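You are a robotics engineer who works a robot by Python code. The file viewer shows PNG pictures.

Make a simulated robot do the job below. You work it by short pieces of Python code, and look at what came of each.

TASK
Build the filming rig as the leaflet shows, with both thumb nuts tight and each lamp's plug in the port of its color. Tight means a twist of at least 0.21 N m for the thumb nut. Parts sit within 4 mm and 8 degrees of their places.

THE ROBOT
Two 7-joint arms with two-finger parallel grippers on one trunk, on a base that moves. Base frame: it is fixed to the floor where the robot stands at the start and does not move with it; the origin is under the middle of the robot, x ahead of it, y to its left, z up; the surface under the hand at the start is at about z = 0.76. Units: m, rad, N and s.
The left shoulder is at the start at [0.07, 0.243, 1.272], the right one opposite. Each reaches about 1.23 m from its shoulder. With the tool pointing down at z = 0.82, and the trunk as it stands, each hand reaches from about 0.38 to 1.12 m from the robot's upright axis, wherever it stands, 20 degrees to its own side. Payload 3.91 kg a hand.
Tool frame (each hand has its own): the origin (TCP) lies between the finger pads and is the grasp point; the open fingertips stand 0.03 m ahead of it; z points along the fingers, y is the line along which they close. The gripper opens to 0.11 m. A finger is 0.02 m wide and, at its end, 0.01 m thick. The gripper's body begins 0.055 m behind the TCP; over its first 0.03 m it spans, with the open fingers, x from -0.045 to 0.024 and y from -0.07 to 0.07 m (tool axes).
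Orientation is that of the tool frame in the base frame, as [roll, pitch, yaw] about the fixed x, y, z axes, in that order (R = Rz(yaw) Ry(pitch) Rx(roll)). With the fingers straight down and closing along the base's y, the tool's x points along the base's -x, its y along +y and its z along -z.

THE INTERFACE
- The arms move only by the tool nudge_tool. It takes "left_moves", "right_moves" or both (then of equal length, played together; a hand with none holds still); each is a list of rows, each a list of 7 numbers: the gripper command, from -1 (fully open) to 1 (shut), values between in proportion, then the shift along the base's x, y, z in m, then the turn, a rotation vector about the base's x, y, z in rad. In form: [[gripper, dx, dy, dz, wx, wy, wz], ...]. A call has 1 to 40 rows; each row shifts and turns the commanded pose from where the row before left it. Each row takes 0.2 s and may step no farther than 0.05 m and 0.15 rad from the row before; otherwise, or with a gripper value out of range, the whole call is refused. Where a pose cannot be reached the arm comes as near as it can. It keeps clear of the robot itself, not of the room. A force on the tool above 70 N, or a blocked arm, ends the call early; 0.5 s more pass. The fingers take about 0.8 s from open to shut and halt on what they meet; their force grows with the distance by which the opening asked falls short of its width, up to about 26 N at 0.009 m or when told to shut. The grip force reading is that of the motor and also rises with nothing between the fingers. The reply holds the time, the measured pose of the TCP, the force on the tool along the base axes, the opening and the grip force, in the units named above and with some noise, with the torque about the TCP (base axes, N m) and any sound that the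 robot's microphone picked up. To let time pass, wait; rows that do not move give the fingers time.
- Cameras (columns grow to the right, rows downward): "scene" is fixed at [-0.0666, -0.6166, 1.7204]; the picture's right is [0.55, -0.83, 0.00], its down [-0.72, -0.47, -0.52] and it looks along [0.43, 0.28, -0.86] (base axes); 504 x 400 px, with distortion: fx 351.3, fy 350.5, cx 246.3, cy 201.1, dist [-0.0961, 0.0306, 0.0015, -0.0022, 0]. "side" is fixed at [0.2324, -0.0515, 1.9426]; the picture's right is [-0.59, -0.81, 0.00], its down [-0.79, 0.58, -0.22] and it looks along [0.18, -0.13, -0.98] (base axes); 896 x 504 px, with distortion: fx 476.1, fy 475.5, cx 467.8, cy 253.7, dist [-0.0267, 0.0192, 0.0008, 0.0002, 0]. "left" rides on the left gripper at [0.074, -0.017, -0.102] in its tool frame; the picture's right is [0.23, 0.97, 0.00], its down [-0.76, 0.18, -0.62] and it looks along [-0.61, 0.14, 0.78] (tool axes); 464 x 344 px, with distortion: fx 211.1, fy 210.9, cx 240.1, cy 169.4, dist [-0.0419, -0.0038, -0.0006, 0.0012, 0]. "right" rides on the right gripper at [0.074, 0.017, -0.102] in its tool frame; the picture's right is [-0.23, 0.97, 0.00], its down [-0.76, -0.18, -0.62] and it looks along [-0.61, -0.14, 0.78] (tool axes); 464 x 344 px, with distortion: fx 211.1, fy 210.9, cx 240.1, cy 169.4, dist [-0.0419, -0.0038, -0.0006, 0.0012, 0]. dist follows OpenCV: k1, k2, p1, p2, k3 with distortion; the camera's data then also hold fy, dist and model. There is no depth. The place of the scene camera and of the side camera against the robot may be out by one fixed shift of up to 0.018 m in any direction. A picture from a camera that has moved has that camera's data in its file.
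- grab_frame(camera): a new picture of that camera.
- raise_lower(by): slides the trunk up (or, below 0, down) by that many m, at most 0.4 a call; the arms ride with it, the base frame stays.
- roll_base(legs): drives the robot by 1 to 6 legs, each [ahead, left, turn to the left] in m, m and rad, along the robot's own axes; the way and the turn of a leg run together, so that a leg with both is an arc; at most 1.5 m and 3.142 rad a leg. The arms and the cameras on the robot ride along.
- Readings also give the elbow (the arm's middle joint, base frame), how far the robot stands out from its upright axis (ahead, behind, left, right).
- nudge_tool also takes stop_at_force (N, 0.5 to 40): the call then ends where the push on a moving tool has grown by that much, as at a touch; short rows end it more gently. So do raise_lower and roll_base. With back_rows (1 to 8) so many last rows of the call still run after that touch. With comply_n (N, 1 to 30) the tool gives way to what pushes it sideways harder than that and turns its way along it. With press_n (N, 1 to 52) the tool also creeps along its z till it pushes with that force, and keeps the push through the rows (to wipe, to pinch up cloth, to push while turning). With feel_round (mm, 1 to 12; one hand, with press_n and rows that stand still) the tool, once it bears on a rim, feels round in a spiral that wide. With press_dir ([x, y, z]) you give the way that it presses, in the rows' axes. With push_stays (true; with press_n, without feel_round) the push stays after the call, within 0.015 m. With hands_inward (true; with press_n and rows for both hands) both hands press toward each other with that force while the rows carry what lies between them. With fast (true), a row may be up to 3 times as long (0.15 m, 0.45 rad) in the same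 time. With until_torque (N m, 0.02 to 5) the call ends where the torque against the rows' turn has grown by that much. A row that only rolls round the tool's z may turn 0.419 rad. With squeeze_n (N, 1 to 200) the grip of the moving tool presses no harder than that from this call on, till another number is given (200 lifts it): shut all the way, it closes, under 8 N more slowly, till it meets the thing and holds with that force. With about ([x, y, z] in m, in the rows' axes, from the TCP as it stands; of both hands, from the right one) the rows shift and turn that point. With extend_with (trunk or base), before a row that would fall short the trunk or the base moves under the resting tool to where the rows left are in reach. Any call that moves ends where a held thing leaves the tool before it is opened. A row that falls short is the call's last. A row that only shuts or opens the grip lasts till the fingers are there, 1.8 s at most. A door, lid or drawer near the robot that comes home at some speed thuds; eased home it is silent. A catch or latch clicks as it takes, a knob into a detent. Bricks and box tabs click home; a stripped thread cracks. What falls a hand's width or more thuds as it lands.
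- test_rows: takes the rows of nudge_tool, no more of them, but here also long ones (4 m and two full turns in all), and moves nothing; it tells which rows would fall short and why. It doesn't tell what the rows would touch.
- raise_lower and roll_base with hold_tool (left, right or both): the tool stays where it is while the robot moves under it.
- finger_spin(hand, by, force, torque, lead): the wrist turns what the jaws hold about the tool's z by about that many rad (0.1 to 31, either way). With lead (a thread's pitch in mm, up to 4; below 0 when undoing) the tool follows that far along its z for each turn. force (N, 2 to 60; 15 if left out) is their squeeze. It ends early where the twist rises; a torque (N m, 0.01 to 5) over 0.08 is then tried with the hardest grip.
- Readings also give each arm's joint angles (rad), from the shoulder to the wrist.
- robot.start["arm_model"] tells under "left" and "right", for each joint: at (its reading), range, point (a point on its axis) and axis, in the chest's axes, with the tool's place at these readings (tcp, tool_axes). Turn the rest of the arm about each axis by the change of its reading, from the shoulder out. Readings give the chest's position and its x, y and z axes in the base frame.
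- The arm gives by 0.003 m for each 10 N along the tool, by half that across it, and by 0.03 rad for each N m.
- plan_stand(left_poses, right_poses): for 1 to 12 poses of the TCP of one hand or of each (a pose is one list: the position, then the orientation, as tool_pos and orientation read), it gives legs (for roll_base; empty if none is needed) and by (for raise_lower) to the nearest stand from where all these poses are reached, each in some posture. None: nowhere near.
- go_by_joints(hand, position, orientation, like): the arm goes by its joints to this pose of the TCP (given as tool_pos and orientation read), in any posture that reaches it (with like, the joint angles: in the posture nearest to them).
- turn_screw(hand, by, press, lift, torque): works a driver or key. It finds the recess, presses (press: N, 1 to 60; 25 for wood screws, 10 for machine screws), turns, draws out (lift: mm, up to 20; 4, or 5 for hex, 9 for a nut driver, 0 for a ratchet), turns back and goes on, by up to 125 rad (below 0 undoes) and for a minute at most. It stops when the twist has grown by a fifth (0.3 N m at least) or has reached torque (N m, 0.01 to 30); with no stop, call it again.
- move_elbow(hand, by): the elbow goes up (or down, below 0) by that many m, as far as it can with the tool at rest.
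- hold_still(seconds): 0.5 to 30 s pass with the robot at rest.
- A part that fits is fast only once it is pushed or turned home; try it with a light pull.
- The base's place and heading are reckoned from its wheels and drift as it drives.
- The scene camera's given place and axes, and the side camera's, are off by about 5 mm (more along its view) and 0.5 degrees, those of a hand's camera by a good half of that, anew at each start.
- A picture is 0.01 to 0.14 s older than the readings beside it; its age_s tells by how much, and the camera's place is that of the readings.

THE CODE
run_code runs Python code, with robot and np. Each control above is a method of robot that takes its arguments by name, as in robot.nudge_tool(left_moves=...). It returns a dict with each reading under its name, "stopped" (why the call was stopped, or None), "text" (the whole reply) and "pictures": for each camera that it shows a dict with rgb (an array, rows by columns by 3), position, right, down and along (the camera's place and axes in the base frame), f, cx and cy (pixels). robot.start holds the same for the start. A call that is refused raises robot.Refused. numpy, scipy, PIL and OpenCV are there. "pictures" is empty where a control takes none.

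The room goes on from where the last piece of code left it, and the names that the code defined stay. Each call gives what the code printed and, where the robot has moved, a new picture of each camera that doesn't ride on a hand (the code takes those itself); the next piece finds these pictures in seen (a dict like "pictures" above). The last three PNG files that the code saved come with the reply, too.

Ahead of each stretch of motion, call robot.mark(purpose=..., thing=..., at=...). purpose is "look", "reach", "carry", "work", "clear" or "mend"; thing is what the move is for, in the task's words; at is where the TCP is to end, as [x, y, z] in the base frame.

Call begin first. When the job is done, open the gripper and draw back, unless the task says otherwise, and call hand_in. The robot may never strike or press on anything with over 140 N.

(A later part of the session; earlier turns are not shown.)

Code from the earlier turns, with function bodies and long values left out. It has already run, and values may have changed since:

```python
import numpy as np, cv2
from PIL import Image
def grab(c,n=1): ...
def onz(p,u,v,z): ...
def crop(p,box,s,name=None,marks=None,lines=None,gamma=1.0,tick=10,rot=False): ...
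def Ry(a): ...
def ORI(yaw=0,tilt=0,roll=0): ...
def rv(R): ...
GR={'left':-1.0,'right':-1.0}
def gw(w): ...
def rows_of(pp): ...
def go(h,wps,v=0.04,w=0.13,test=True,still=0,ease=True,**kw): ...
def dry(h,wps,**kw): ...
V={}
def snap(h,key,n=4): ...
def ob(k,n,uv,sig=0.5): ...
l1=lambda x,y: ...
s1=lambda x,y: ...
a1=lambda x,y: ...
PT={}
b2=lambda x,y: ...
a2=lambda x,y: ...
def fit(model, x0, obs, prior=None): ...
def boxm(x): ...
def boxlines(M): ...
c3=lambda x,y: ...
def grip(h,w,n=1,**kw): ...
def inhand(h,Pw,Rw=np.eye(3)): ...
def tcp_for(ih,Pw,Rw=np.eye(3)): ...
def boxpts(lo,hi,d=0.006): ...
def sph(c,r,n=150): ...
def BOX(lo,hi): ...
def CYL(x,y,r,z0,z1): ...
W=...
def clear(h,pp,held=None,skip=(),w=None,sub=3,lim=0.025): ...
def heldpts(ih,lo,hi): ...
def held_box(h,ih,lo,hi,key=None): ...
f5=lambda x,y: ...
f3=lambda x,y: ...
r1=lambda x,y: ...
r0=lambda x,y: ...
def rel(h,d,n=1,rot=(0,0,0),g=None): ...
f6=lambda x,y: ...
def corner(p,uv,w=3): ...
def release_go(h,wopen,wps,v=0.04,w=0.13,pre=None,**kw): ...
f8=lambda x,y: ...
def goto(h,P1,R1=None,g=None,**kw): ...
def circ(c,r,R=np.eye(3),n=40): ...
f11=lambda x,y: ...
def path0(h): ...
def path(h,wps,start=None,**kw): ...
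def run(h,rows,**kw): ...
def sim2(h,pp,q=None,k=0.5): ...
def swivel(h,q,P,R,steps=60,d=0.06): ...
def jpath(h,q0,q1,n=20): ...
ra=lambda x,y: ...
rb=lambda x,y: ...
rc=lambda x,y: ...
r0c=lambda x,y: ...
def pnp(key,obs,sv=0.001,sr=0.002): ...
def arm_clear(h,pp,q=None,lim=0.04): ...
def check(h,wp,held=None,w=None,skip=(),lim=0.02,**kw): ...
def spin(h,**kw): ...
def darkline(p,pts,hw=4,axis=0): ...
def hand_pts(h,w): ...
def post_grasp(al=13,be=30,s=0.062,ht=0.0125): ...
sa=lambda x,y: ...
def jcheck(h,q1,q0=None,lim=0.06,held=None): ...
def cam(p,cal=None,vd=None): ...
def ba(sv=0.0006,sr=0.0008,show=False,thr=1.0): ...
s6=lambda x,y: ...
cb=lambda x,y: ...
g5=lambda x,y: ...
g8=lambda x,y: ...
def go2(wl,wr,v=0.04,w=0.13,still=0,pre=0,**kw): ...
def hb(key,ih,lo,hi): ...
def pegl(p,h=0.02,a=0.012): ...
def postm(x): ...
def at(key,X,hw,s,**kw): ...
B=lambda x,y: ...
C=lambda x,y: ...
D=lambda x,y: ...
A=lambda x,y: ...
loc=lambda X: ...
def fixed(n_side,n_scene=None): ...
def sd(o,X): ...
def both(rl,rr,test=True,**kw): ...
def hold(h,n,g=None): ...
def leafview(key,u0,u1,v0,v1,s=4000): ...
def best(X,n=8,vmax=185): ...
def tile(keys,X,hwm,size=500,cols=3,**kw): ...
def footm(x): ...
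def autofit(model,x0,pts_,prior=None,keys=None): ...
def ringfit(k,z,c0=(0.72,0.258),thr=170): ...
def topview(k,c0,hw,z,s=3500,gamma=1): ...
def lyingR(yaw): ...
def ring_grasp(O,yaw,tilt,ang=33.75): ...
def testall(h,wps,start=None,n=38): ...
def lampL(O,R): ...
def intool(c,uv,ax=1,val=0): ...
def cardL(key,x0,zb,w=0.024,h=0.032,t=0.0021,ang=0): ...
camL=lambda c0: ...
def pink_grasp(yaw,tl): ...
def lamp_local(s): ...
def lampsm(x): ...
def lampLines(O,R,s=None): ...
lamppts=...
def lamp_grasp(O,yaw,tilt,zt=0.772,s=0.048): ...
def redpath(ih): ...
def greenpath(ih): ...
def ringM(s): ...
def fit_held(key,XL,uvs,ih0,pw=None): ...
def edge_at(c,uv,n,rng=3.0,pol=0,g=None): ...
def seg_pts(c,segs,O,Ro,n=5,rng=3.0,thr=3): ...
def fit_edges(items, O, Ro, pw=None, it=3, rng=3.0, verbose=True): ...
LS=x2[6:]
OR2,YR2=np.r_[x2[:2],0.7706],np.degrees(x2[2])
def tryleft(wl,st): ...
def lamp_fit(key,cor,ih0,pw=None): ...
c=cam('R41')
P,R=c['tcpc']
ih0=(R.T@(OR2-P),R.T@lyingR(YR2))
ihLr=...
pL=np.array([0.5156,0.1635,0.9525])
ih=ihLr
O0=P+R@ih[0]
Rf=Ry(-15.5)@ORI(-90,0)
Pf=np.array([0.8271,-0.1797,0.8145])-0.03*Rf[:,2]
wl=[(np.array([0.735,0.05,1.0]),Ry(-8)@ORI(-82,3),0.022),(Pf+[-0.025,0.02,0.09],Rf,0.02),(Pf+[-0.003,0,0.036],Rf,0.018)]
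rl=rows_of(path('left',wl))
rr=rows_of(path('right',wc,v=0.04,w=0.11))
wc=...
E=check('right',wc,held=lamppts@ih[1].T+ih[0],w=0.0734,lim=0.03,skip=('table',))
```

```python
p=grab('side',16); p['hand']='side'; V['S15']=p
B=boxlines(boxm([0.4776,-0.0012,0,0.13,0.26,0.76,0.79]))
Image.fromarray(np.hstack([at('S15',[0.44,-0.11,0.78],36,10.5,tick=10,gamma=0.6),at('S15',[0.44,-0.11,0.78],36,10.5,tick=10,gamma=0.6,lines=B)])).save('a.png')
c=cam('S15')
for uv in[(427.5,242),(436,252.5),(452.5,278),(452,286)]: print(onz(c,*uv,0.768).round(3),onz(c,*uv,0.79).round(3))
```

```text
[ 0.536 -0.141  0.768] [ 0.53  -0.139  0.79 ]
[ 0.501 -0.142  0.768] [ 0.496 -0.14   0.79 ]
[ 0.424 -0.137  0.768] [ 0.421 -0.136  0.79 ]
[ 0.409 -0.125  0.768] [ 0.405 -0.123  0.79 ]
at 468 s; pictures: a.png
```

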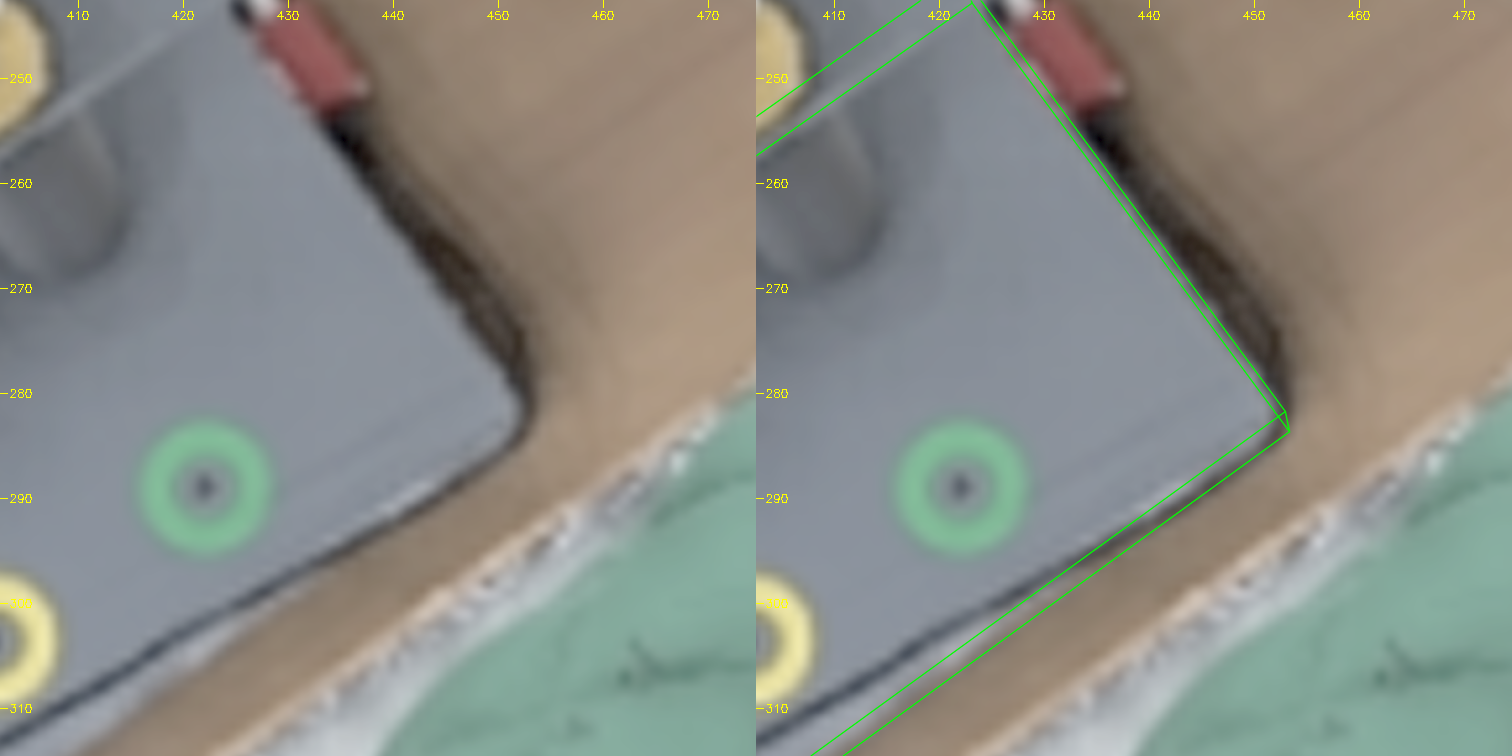

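```python
wc2=[tcp_for(ih,[0.468,0.105,0.985],Ry(2))+(0,)]
E=check('right',wc2,held=lamppts@ih[1].T+ih[0],w=0.0734,lim=0.03,skip=('table',)); print(E[:,7].max())
r=go('right',wc2,v=0.012,w=0.06)
p=grab('side',8); p['hand']='side'; V['S16']=p
Image.fromarray(at('S16',[0.46,-0.03,0.8],80,7,tick=20,gamma=0.7)).save('a.png')
```

```text
5 rows every row is in reach
  clr ('held', 'ringM') 22.9 at [0.439 0.105 1.044]
sim2 elbow min [ 0.2897 -0.4027  1.0119] max [ 0.3077 -0.3841  1.0315] err 0.0 q [ 0.45  0.49 -1.52  2.36 -0.72 -1.76  1.34]
  arm []
2.3887058881575536
right t 469.5 P [0.4394 0.1055 1.0449] z [ 0.926 -0.003 -0.378] y [ 0.002  1.    -0.003] F [0.3, -1.0, -1.8] T [-0.04, 0.01, 0.01] w 0.0734 gf 26.1
   q [0.485, 0.483, -1.553, 2.36, -0.721, -1.796, 1.358] el [0.2997, -0.3837, 1.0159] chest [0.0119, 0.0815, 1.4516]
   err mm [0.9 0.8 0.4] mrad [ 0.7  2.8 -3. ]
at 470 s; pictures: scene, side, a.png
```

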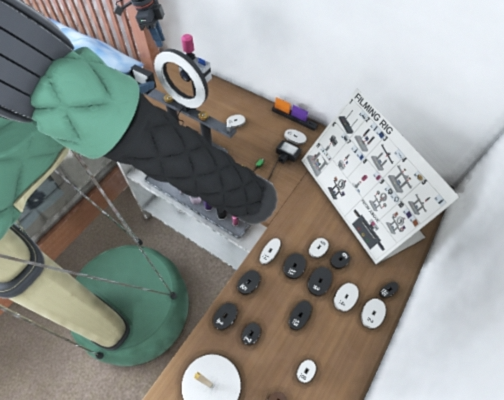

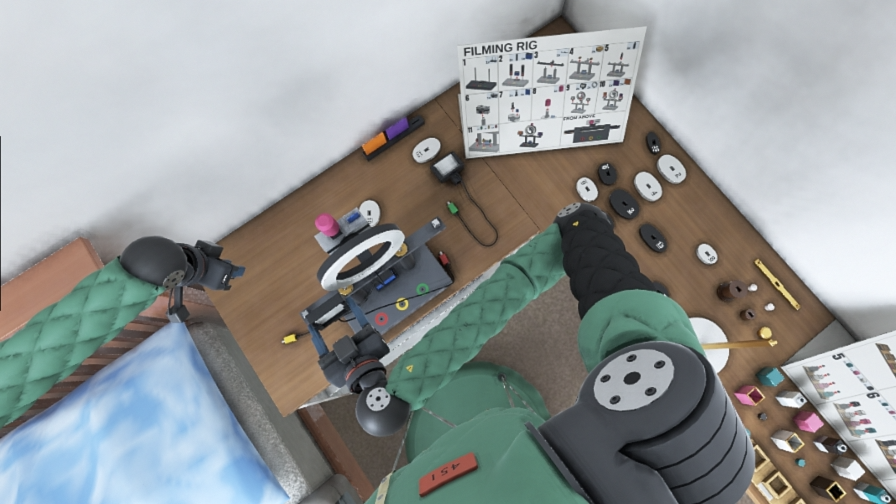

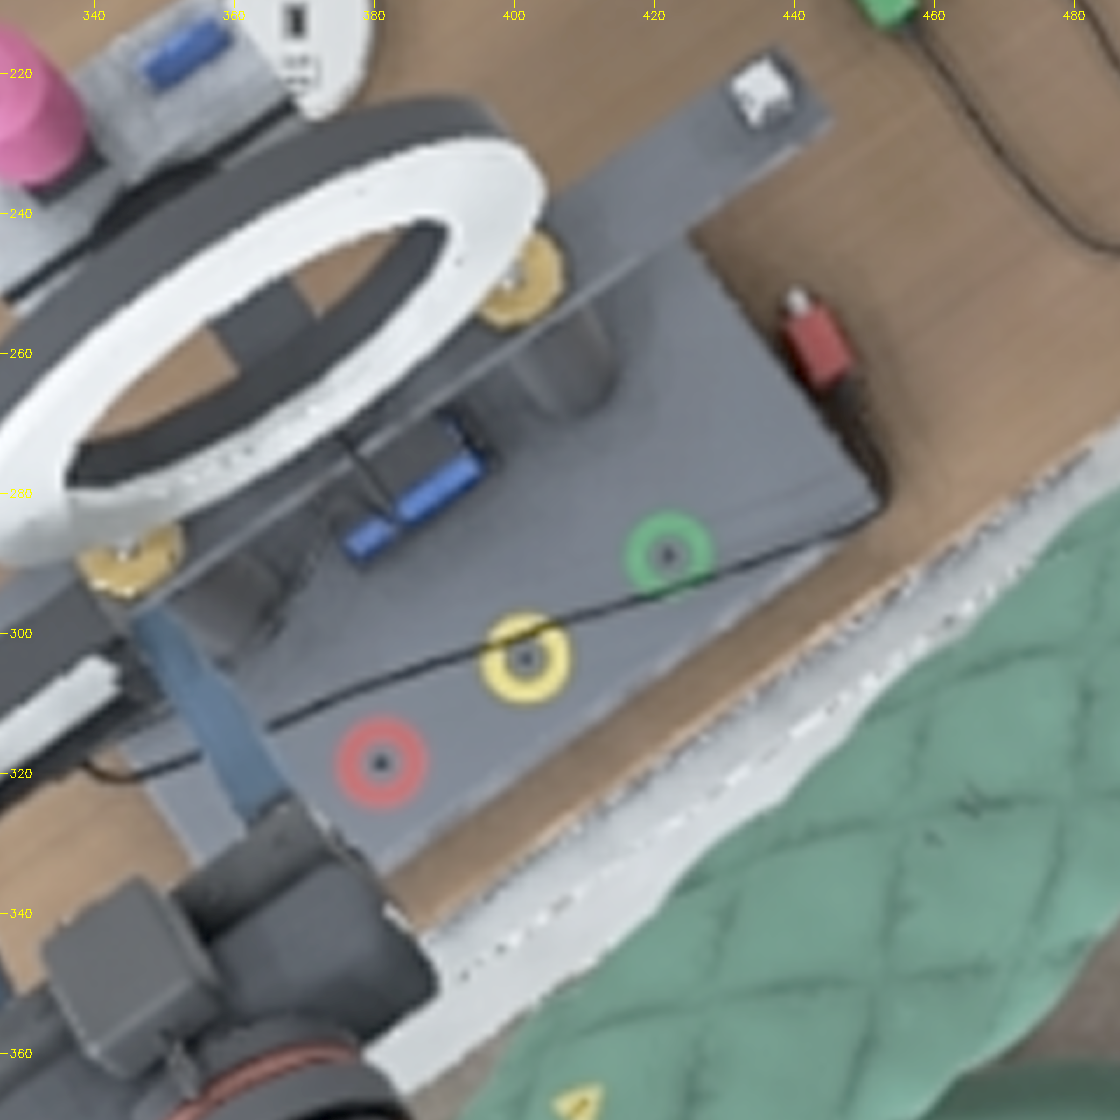

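```python
wc2=[tcp_for(ih,[0.484,0.153,0.967],Ry(0))+(0,),tcp_for(ih,pL+[0,0,0.009])+(0,)]
E=check('right',wc2,held=lamppts@ih[1].T+ih[0],w=0.0734,lim=0.03,skip=('table',)); print(E[:,7].max())
r=go('right',wc2,v=0.012,w=0.06,still=1)
p=grab('side',8); p['hand']='side'; V['S17']=p
Image.fromarray(at('S17',[0.46,0.0,0.8],90,6,tick=20,gamma=0.7)).save('a.png')
snap('right','R43'); c=cam('R43'); P,R=c['tcpc']; O=P+R@ih[0]; print(O,np.degrees(rv(R@ih[1])))
crop(c,(150,0,340,200),6,'b.png',tick=10,gamma=0.6,lines=lampLines(O,R@ih[1])+pegl(pL))
```

```text
4 rows every row is in reach
  clr ('held', 'pL') 9.5 at [0.484 0.163 1.02 ]
  clr ('held', 'ringM') 17.0 at [0.445 0.126 1.036]
  clr ('fingers', 'ringM') 19.6 at [0.464 0.154 1.024]
  clr ('held', 'bar') 29.5 at [0.484 0.163 1.02 ]
sim2 elbow min [ 0.2954 -0.3722  0.9966] max [ 0.3104 -0.3297  1.0092] err 0.0 q [ 0.48  0.39 -1.49  2.19 -0.72 -1.7   1.36]
  arm []
2.3279059267282256
right t 471.7 P [0.4854 0.164  1.0207] z [ 0.939  0.001 -0.344] y [-0.003  1.    -0.004] F [0.3, -0.6, -1.3] T [-0.02, 0.0, -0.01] w 0.0734 gf 26.0
   q [0.517, 0.38, -1.534, 2.201, -0.707, -1.735, 1.381] el [0.3277, -0.3313, 1.0039] chest [0.0116, 0.0816, 1.4518]
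   err mm [1.3 0.8 0.8] mrad [-0.4  0.7  2.2]
[0.5167 0.1638 0.9613] [-0.0835  0.0451  0.0902]
at 472 s; pictures: scene, side, a.png, b.png
```

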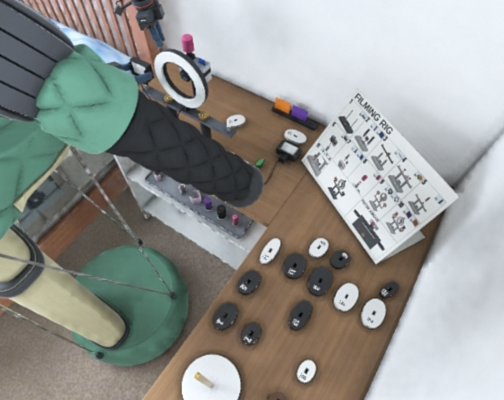

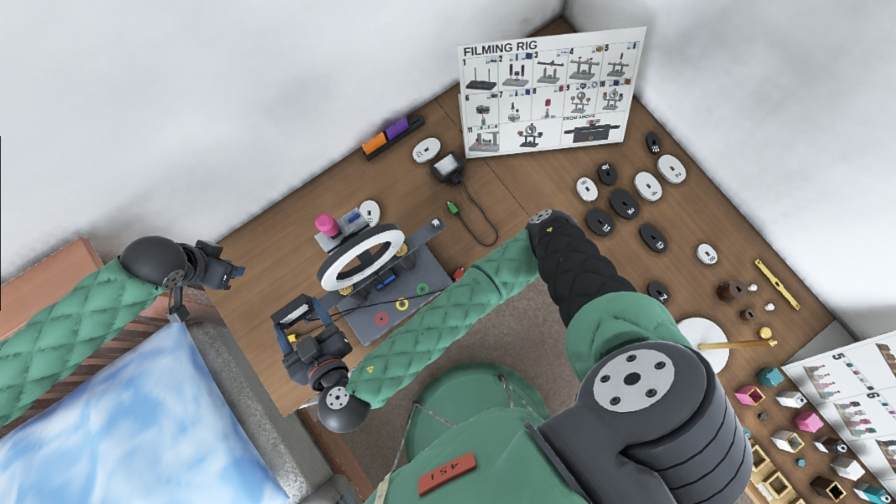

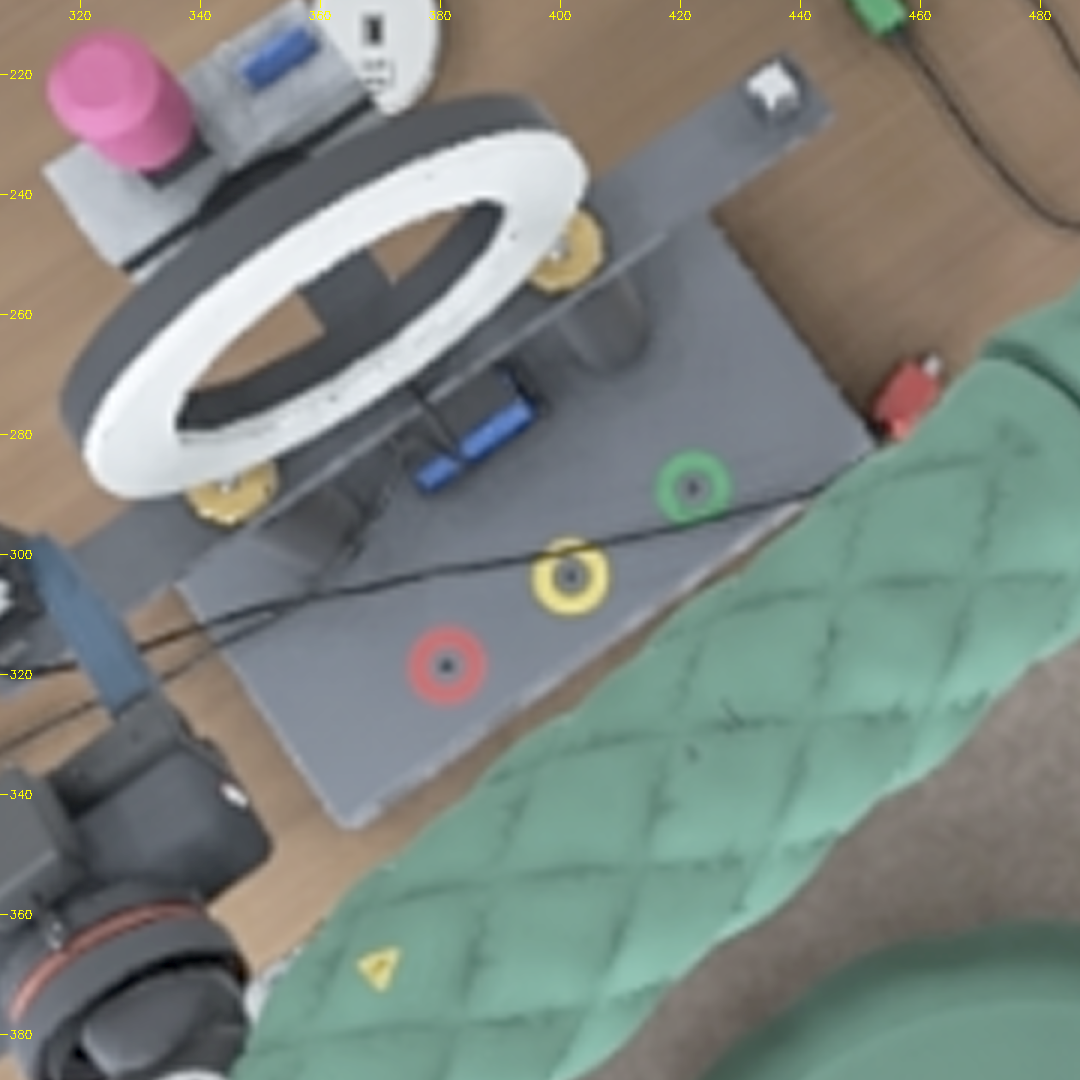

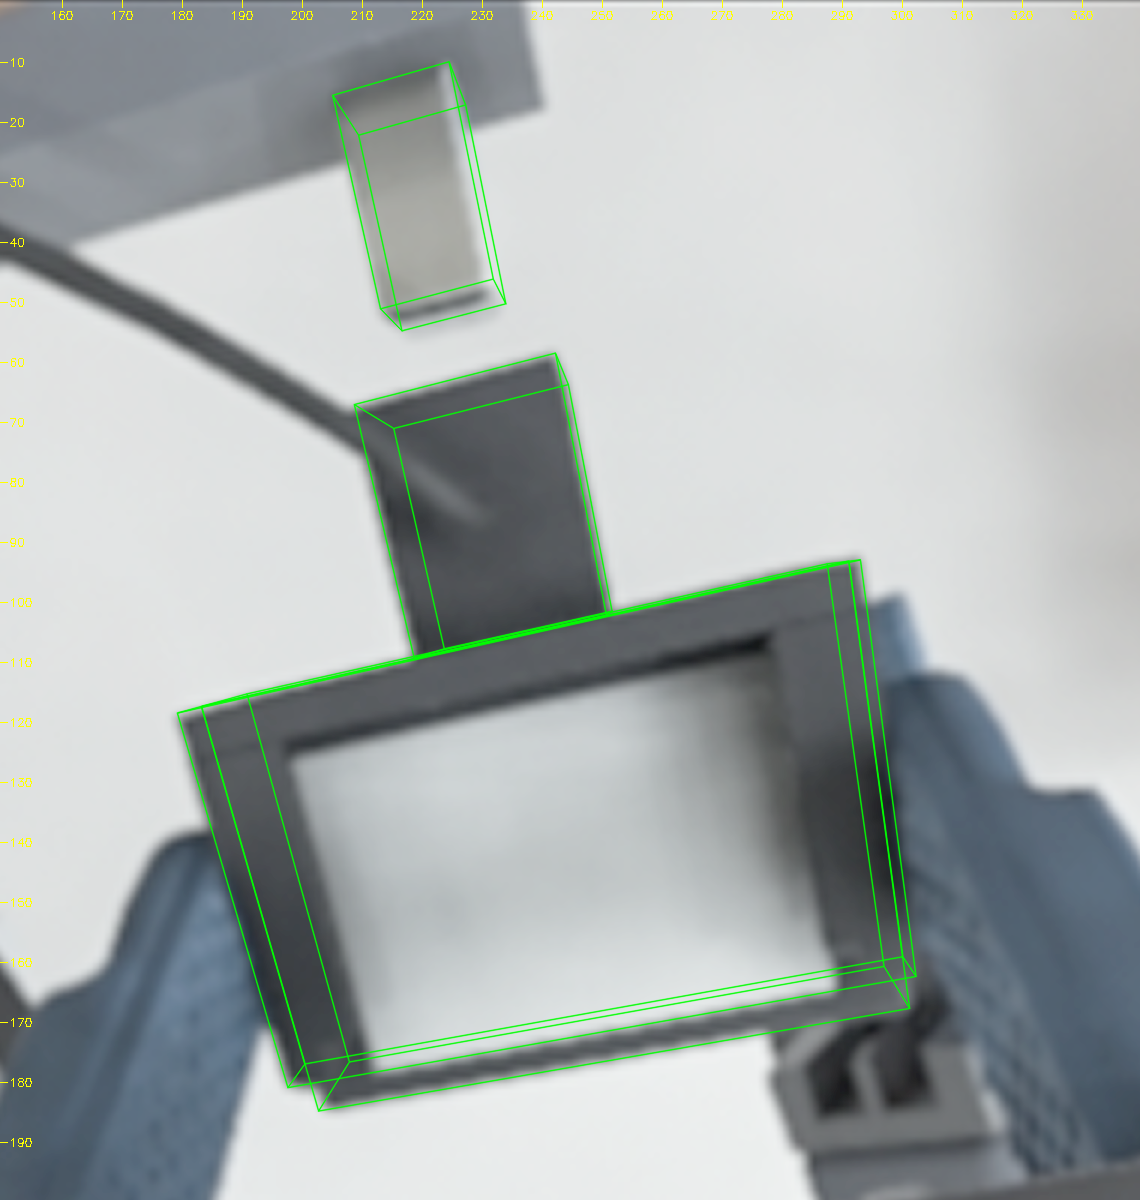

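```python
robot.mark(purpose='work',thing='press red-plug lamp onto the left peg',at=[0.484,0.1635,0.991])
r=run('right',[[1,-0.0008,-0.0003,-0.004,0,0,0]]+[[1,0,0,-0.004,0,0,0]]*7,stop_at_force=8)
snap('right','R44'); c=cam('R44'); P,R=c['tcpc']; O=P+R@ih[0]; print(O,np.degrees(rv(R@ih[1])))
crop(c,(150,0,340,200),5,'b.png',tick=10,gamma=0.6,lines=lampLines(O,R@ih[1])+pegl(pL))
```

```text
right t 473.7 P [0.4841 0.1641 0.9914] z [ 0.941  0.002 -0.337] y [-0.003  1.    -0.002] F [0.0, -1.1, 6.8] T [0.02, -0.13, -0.03] w 0.0734 gf 25.8
   q [0.499, 0.389, -1.55, 2.152, -0.733, -1.698, 1.426] el [0.3134, -0.3336, 1.0025] chest [0.0116, 0.0803, 1.4519]
   err mm [0.8 1.2 3.5] mrad [ 2.  -6.3  2.8]
[0.5162 0.1643 0.9326] [ 0.0745 -0.3424  0.13  ]
at 474 s; pictures: scene, side, b.png
```

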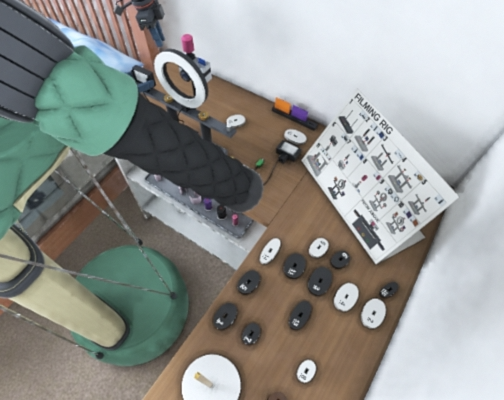

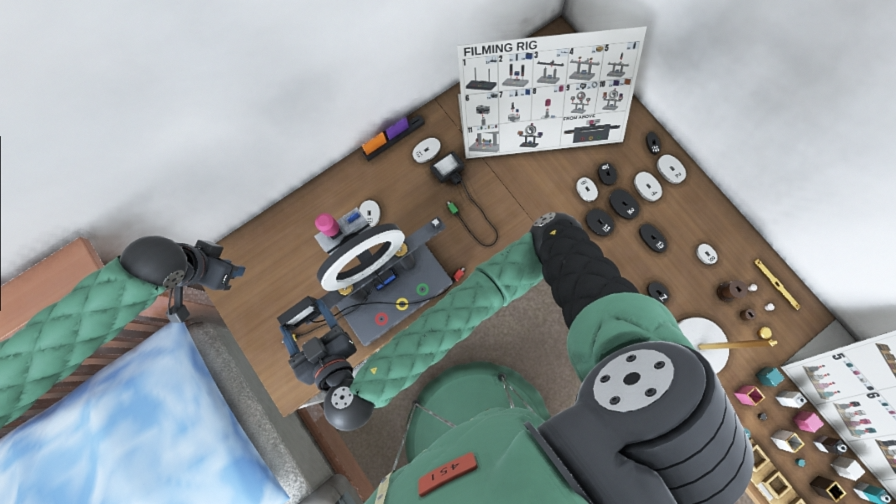

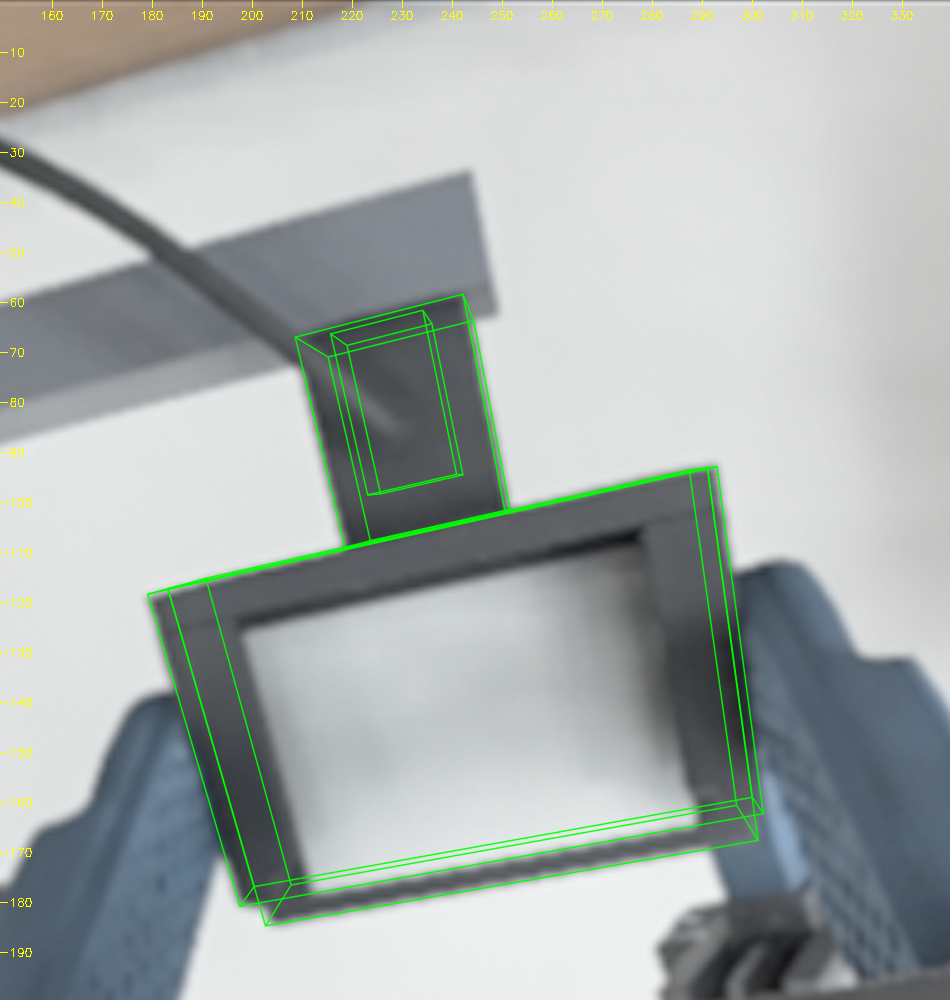

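```python
W['lampLM']=BOX([0.501,0.1268,0.932],[0.5262,0.2002,1.009]); W['cabR']=BOX([0.46,0.05,0.85],[0.505,0.17,0.95])
OG2,YG2=np.array([0.620,-0.299,0.7706]),0.6
PgG,RgG,ihLg=lamp_grasp(OG2,YG2,-20,0.773)
Pr,Rr=path0('right'); z=Rr[:,2]; g=gw(0.086); st=(Pr+[0,0,0.003]-z*0.02,Rr)
wr=[(st[0]-z*0.025+[0,-0.02,0.0],Rr,0.086),(np.array([0.425,-0.02,1.0]),ORI(0,35),0.084),(np.array([0.445,-0.22,0.975]),ORI(0,8),0.082),(np.array([0.59,-0.285,0.92]),ORI(0,-14),0.082),(PgG+[-0.004,0,0.034],RgG,0.082)]
GR['right']=g; pp=path('right',wr+[(PgG,RgG,0.082)],start=st); GR['right']=1
clear('right',pp,lim=0.03); E=arm_clear('right',pp); print(E[:,7].max())
GR['right']=g; pp=path('right',wr,start=st); GR['right']=1
rr=[[1,0,0,0.003,0,0,0],[g,0,0,0,0,0,0],[g,*(-z*0.008),0,0,0],[g,*(-z*0.012),0,0,0]]+rows_of(pp)
print(len(rr),robot.test_rows(right_moves=rr)['text'])
```

```text
clr ('fingers', 'lampG') 3.2 at [ 0.678 -0.298  0.801]
  clr ('fingers', 'leaflet') 3.6 at [ 0.678 -0.298  0.801]
  clr ('fingers', 'lampLM') 9.4 at [0.461 0.16  0.999]
  clr ('fingers', 'table') 9.9 at [ 0.678 -0.298  0.801]
  clr ('fingers', 'bar') 10.9 at [ 0.484 -0.238  0.96 ]
  clr ('fingers', 'pR') 12.5 at [ 0.495 -0.243  0.956]
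  clr ('fingers', 'ringM') 20.9 at [0.461 0.16  0.999]
  clr ('body', 'leaflet') 23.8 at [ 0.678 -0.298  0.801]
  clr ('fingers', 'cabY') 27.1 at [ 0.429 -0.064  0.994]
  clr ('fingers', 'cabR') 28.6 at [0.431 0.041 1.002]
sim2 elbow min [ 0.1834 -0.6497  0.9992] max [ 0.3312 -0.3417  1.2535] err 0.0 q [ 0.67  0.8  -1.11  1.43  1.19 -1.56  0.53]
  arm []
2.484993215276544
24 every row is in reach
at 474 s; pictures: scene, side
```

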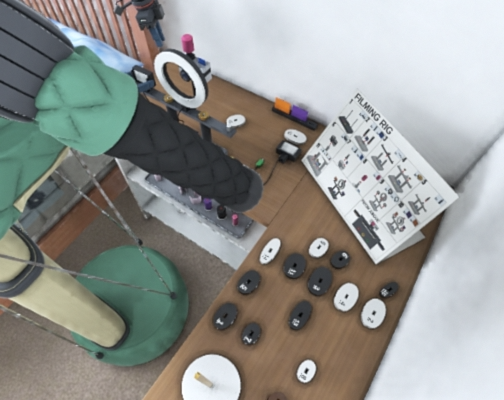

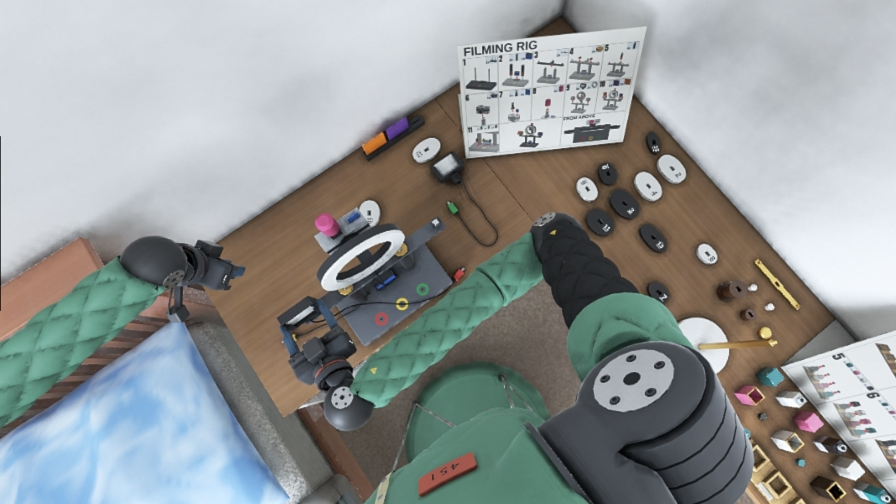

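```python
PgG,RgG,ihLg=lamp_grasp(OG2,YG2,-20,0.774)
wr=[(st[0]-z*0.025+[0,-0.02,0.0],Rr,0.086),(np.array([0.425,-0.02,0.99]),ORI(0,35),0.084),(np.array([0.44,-0.245,0.97]),ORI(0,6),0.082),(np.array([0.59,-0.295,0.92]),ORI(0,-14),0.081),(PgG+[-0.002,0,0.028],RgG,0.0805)]
GR['right']=g; pp=path('right',wr,start=st); GR['right']=1
clear('right',pp,lim=0.025)
rr=[[1,0,0,0.003,0,0,0],[g,0,0,0,0,0,0],[g,*(-z*0.008),0,0,0],[g,*(-z*0.012),0,0,0]]+rows_of(pp); rr+=hold('right',1,rr[-1][0])
t=robot.test_rows(right_moves=rr)['text']; print(t)
robot.mark(purpose='reach',thing='green-plug lamp',at=[float(v) for v in PgG])
if 'every row' in t: r=run('right',rr)
snap('right','R45'); c=cam('R45'); print(c['tcpc'][0],PgG)
crop(c,(130,40,340,210),6.5,'a.png',tick=10,gamma=0.55,lines=lampLines(OG2,lyingR(YG2)))
fixed('S18','C13'); Image.fromarray(at('S18',[0.47,0.03,0.82],130,5,tick=50)).save('b.png')
```

```text
clr ('fingers', 'lampLM') 9.5 at [0.461 0.16  0.999]
  clr ('fingers', 'leaflet') 11.6 at [ 0.676 -0.298  0.83 ]
  clr ('fingers', 'lampG') 14.0 at [ 0.676 -0.298  0.83 ]
  clr ('fingers', 'ringM') 20.9 at [0.461 0.16  0.999]
  clr ('fingers', 'cabY') 21.3 at [ 0.428 -0.062  0.986]
  clr ('fingers', 'cabR') 23.0 at [0.43  0.035 0.996]
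every row is in reach
right t 479.9 P [ 0.6767 -0.2983  0.8311] z [-0.339 -0.006 -0.941] y [-0.009  1.    -0.002] F [-1.0, 0.5, 0.0] T [0.02, -0.02, 0.0] w 0.0815 gf 0.1
   q [0.705, 0.85, -1.143, 1.524, 1.227, -1.573, 0.588] el [0.3289, -0.5458, 1.1737] chest [0.0129, 0.0789, 1.4522]
   err mm [0.4 0.1 0.9] mrad [-2.4 -3.1 -1. ]
[ 0.6771 -0.2981  0.8309] [ 0.6783 -0.2984  0.8022]
at 480 s; pictures: scene, side, a.png, b.png
```

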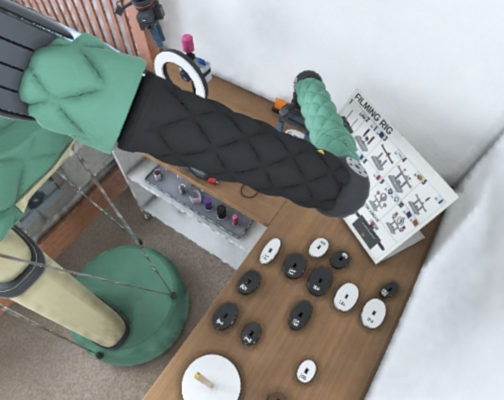

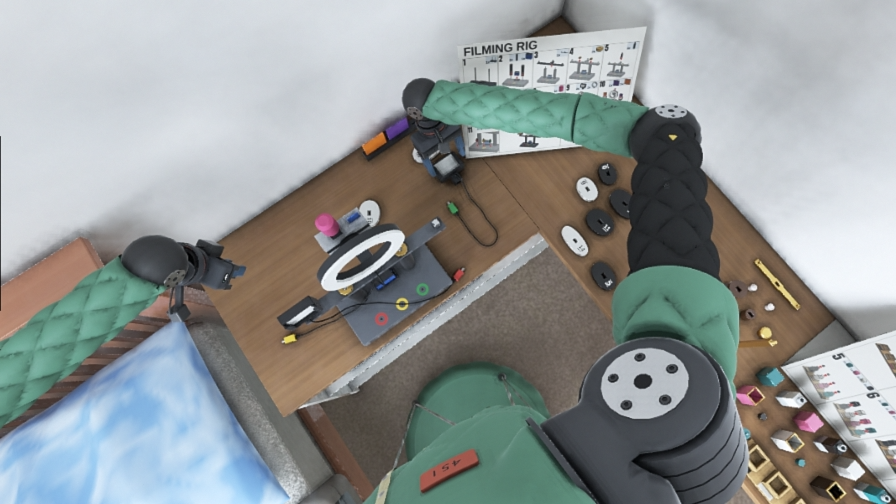

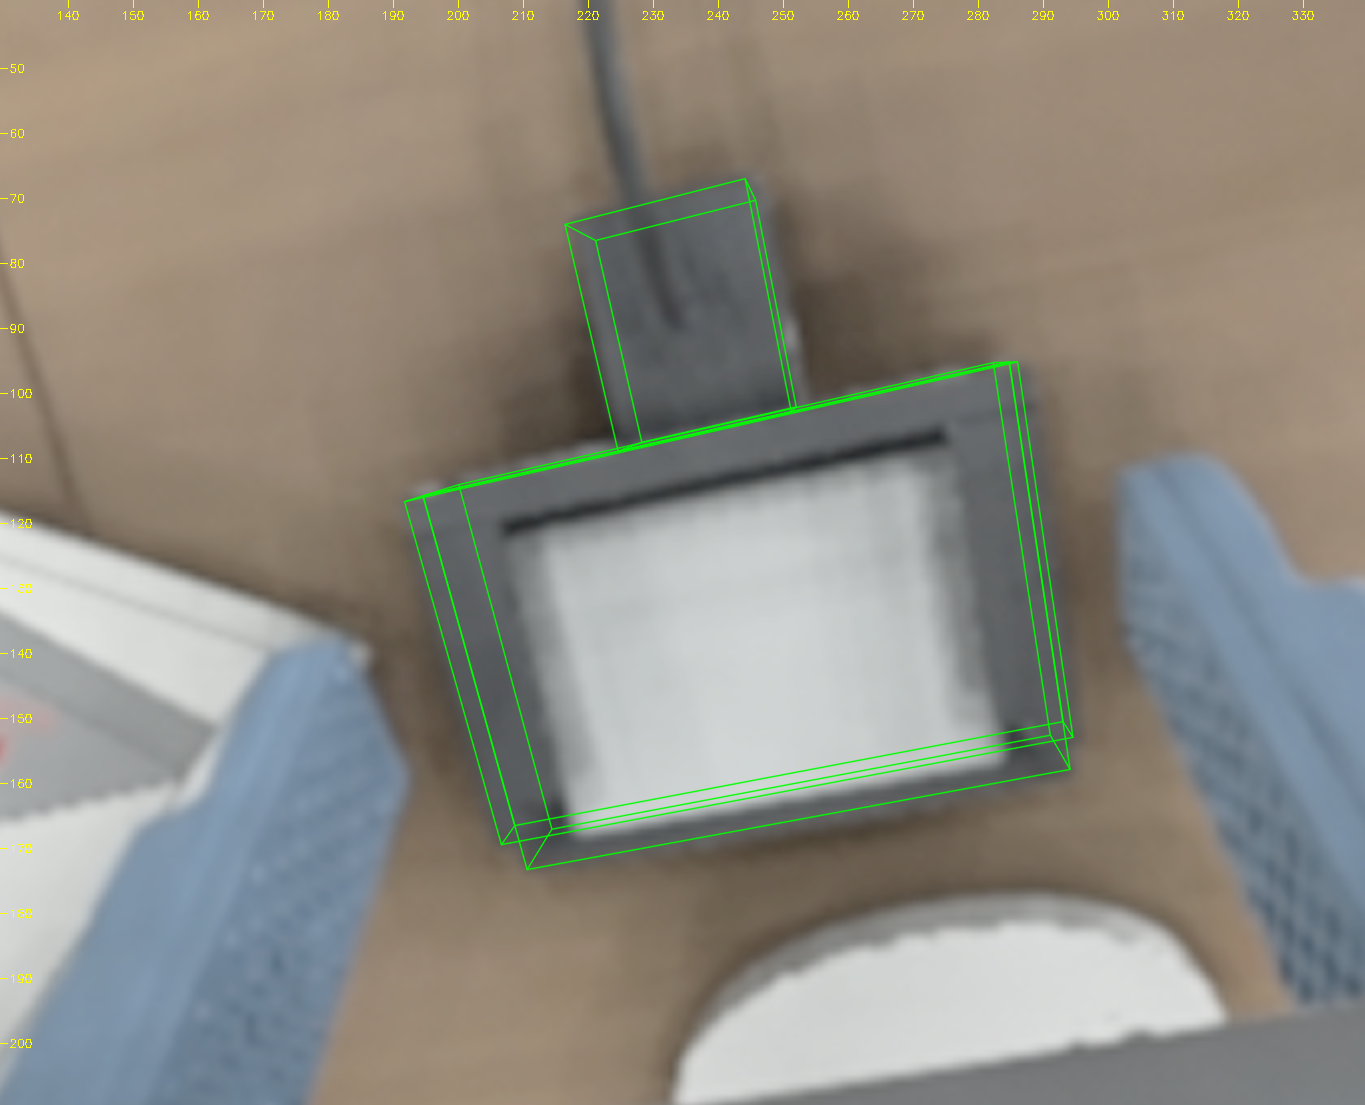

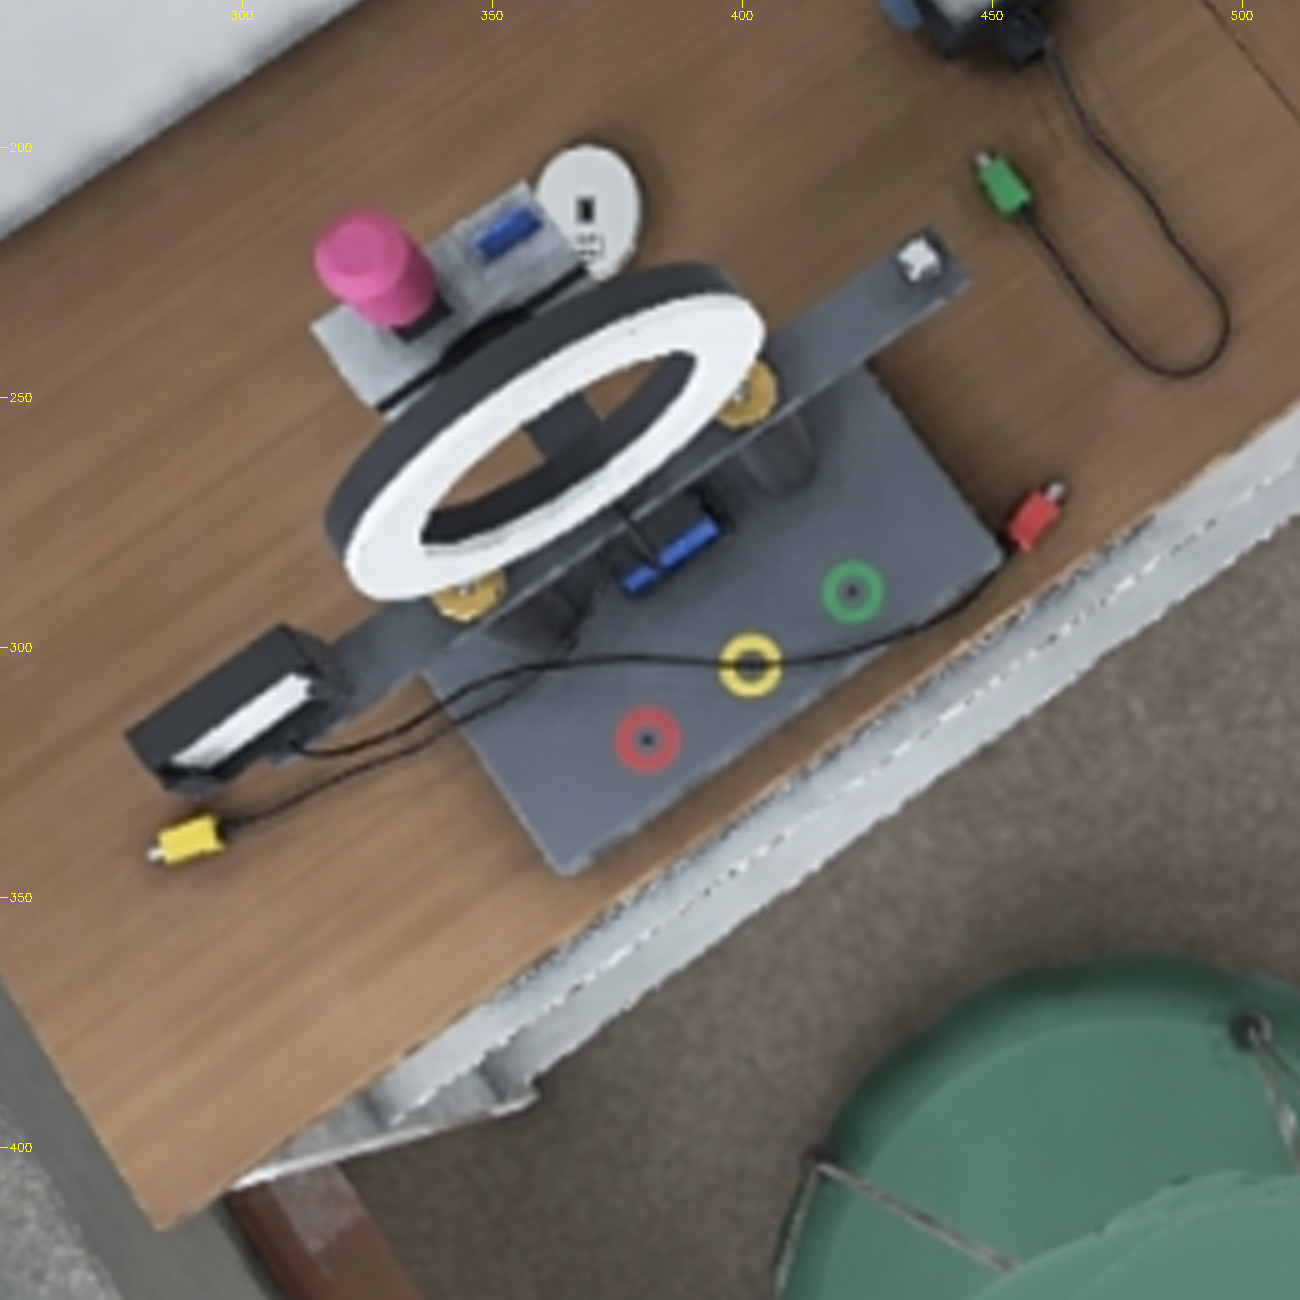

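```python
g=gw(0.0805); OG2=np.array([0.6197,-0.298,0.7706])
r=run('right',[[g,0.0001,0.0001,-0.0048,0,0,0]]*6,stop_at_force=4)
if not r['stopped']: r=grip('right',0)
snap('right','R46'); c=cam('R46'); print(c['tcpc'][0],PgG)
P,R=c['tcpc']
crop(c,(160,40,320,200),7,'a.png',tick=10,gamma=0.6,lines=lampLines(P+R@ihLr[0],R@ihLr[1]))
```

```text
right t 481.6 P [ 0.6765 -0.2987  0.8021] z [-0.339 -0.006 -0.941] y [-0.009  1.    -0.002] F [0.6, -0.5, 0.1] T [0.04, 0.06, 0.0] w 0.0815 gf 0.1
   q [0.688, 0.824, -1.15, 1.473, 1.208, -1.543, 0.567] el [0.3262, -0.5381, 1.1635] chest [0.0132, 0.079, 1.4522]
   err mm [-0.4 -0.9  0.7] mrad [-2.4 -3.1 -1. ]
right t 482.6 P [ 0.6767 -0.2985  0.8024] z [-0.342 -0.001 -0.94 ] y [-0.009  1.     0.002] F [-0.1, -0.3, 2.1] T [-0.03, -0.08, -0.01] w 0.0736 gf 26.4
   q [0.688, 0.824, -1.148, 1.473, 1.21, -1.541, 0.564] el [0.3308, -0.5395, 1.1621] chest [0.0128, 0.0792, 1.4522]
   err mm [-0.2 -0.7  1. ] mrad [ 2.4 -0.  -1.8]
[ 0.6766 -0.2984  0.8022] [ 0.6783 -0.2984  0.8022]
at 483 s; pictures: scene, side, a.png
```

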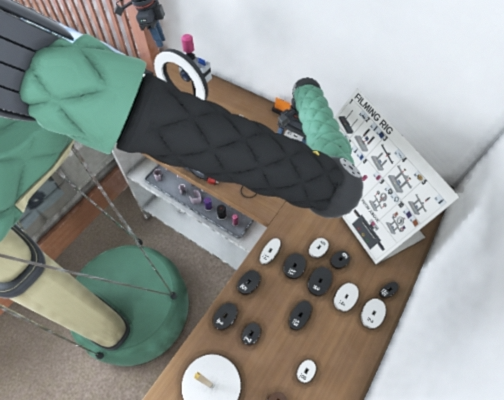

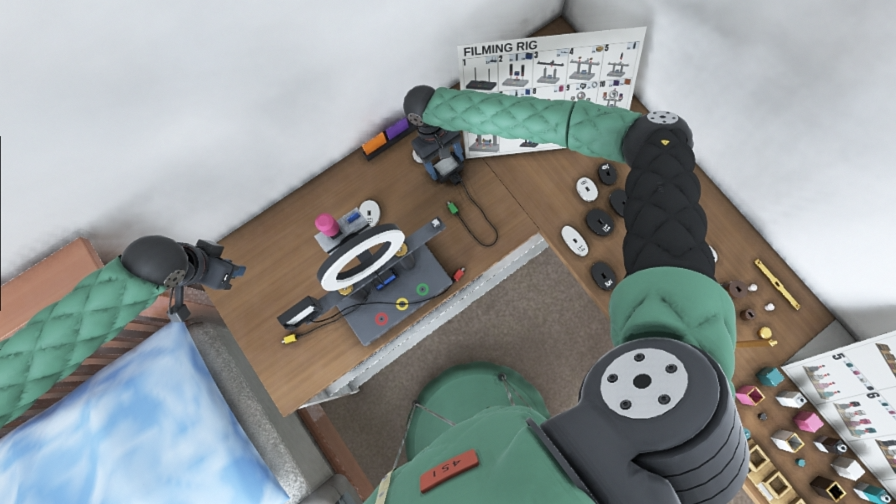

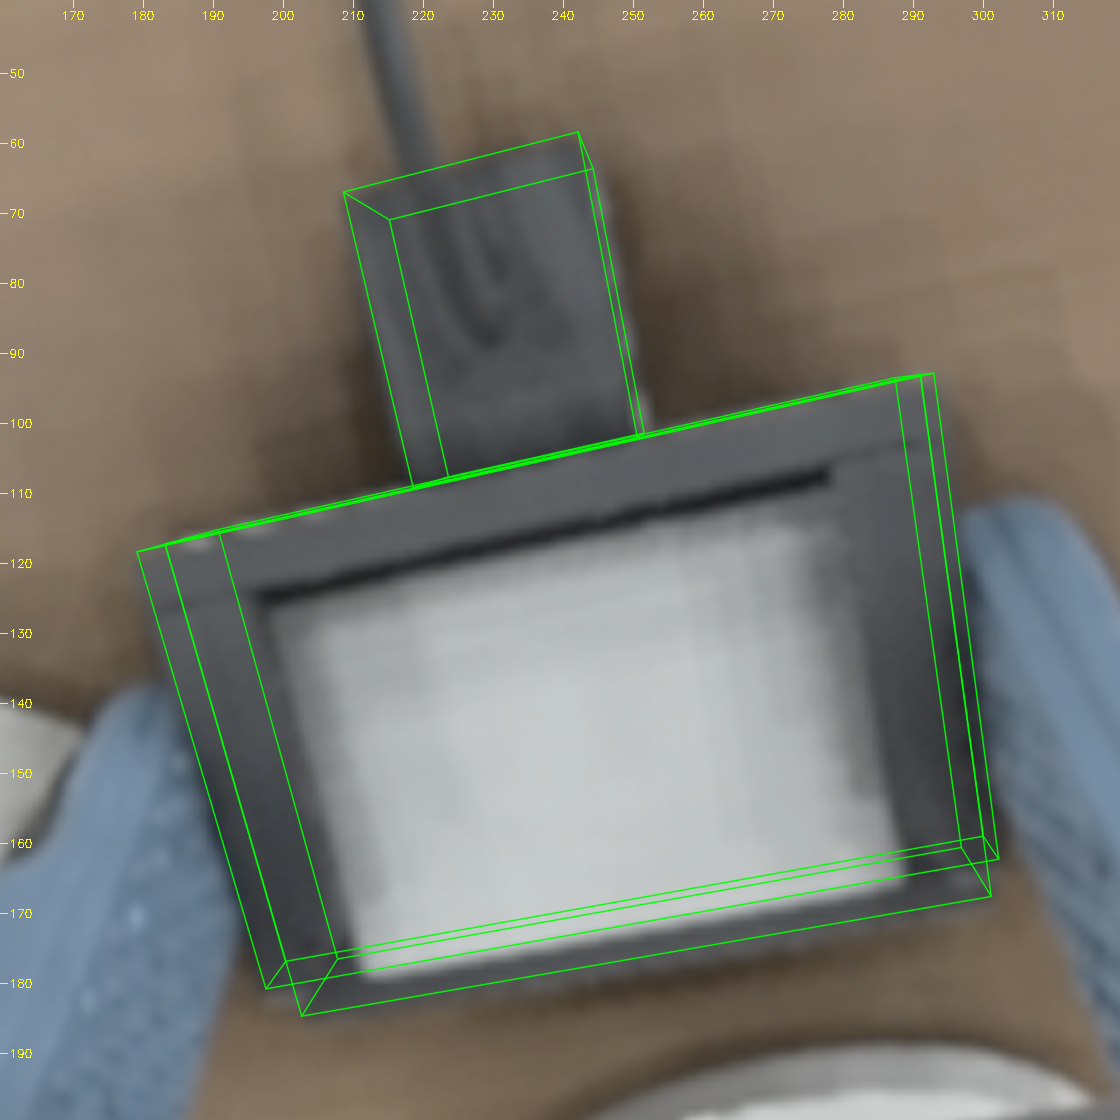

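```python
ihLg=(ihLr[0]+ihLr[1]@[0,0,0.00045],ihLr[1]); ih=ihLg; O0=P+R@ih[0]; W.pop('lampG')
wc=[tcp_for(ih,O0+[-0.004,0.004,0.035],R@ih[1])+(0,),tcp_for(ih,[0.575,-0.28,0.885],Ry(55))+(0,),tcp_for(ih,[0.515,-0.235,0.965],Ry(7))+(0,),tcp_for(ih,PT['pR']+[0,0,0.009])+(0,)]
E=check('right',wc,held=lamppts@ih[1].T+ih[0],w=0.0734,lim=0.025,skip=('table',)); print(E[:,7].max())
robot.mark(purpose='carry',thing='green-plug lamp to the right peg',at=[float(v) for v in wc[-1][0]])
r=go('right',wc,v=0.03,w=0.11,still=1)
snap('right','R47'); c=cam('R47'); P,R=c['tcpc']; O=P+R@ih[0]; print(O,np.degrees(rv(R@ih[1])))
crop(c,(150,0,340,200),6,'b.png',tick=10,gamma=0.6,lines=lampLines(O,R@ih[1])+pegl(PT['pR']))
```

```text
16 rows every row is in reach
  clr ('held', 'pR') 9.6 at [ 0.483 -0.166  1.02 ]
  clr ('fingers', 'leaflet') 9.9 at [ 0.676 -0.297  0.806]
  clr ('held', 'd12') 11.9 at [ 0.676 -0.297  0.806]
  clr ('held', 'leaflet') 19.7 at [ 0.676 -0.297  0.806]
  clr ('fingers', 'ringM') 21.2 at [ 0.483 -0.166  1.02 ]
sim2 elbow min [ 0.1237 -0.6669  1.1636] max [ 0.3341 -0.5357  1.272 ] err 0.0 q [ 0.14  1.09 -1.1   2.43 -0.69 -1.22  1.58]
  arm []
2.4392198905635265
right t 487.0 P [ 0.4841 -0.1662  1.0201] z [ 0.938 -0.003 -0.346] y [ 0.003  1.    -0.   ] F [-0.1, 0.2, 0.2] T [-0.01, 0.01, 0.02] w 0.0736 gf 26.1
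   q [0.148, 1.082, -1.112, 2.435, -0.695, -1.237, 1.573] el [0.1247, -0.627, 1.1734] chest [0.0101, 0.0773, 1.4531]
   err mm [1.  0.1 0.6] mrad [ 3.7  2.7 -3.7]
[ 0.516  -0.1651  0.9615] [ 0.164   0.1468 -0.1647]
at 487 s; pictures: scene, side, b.png
```

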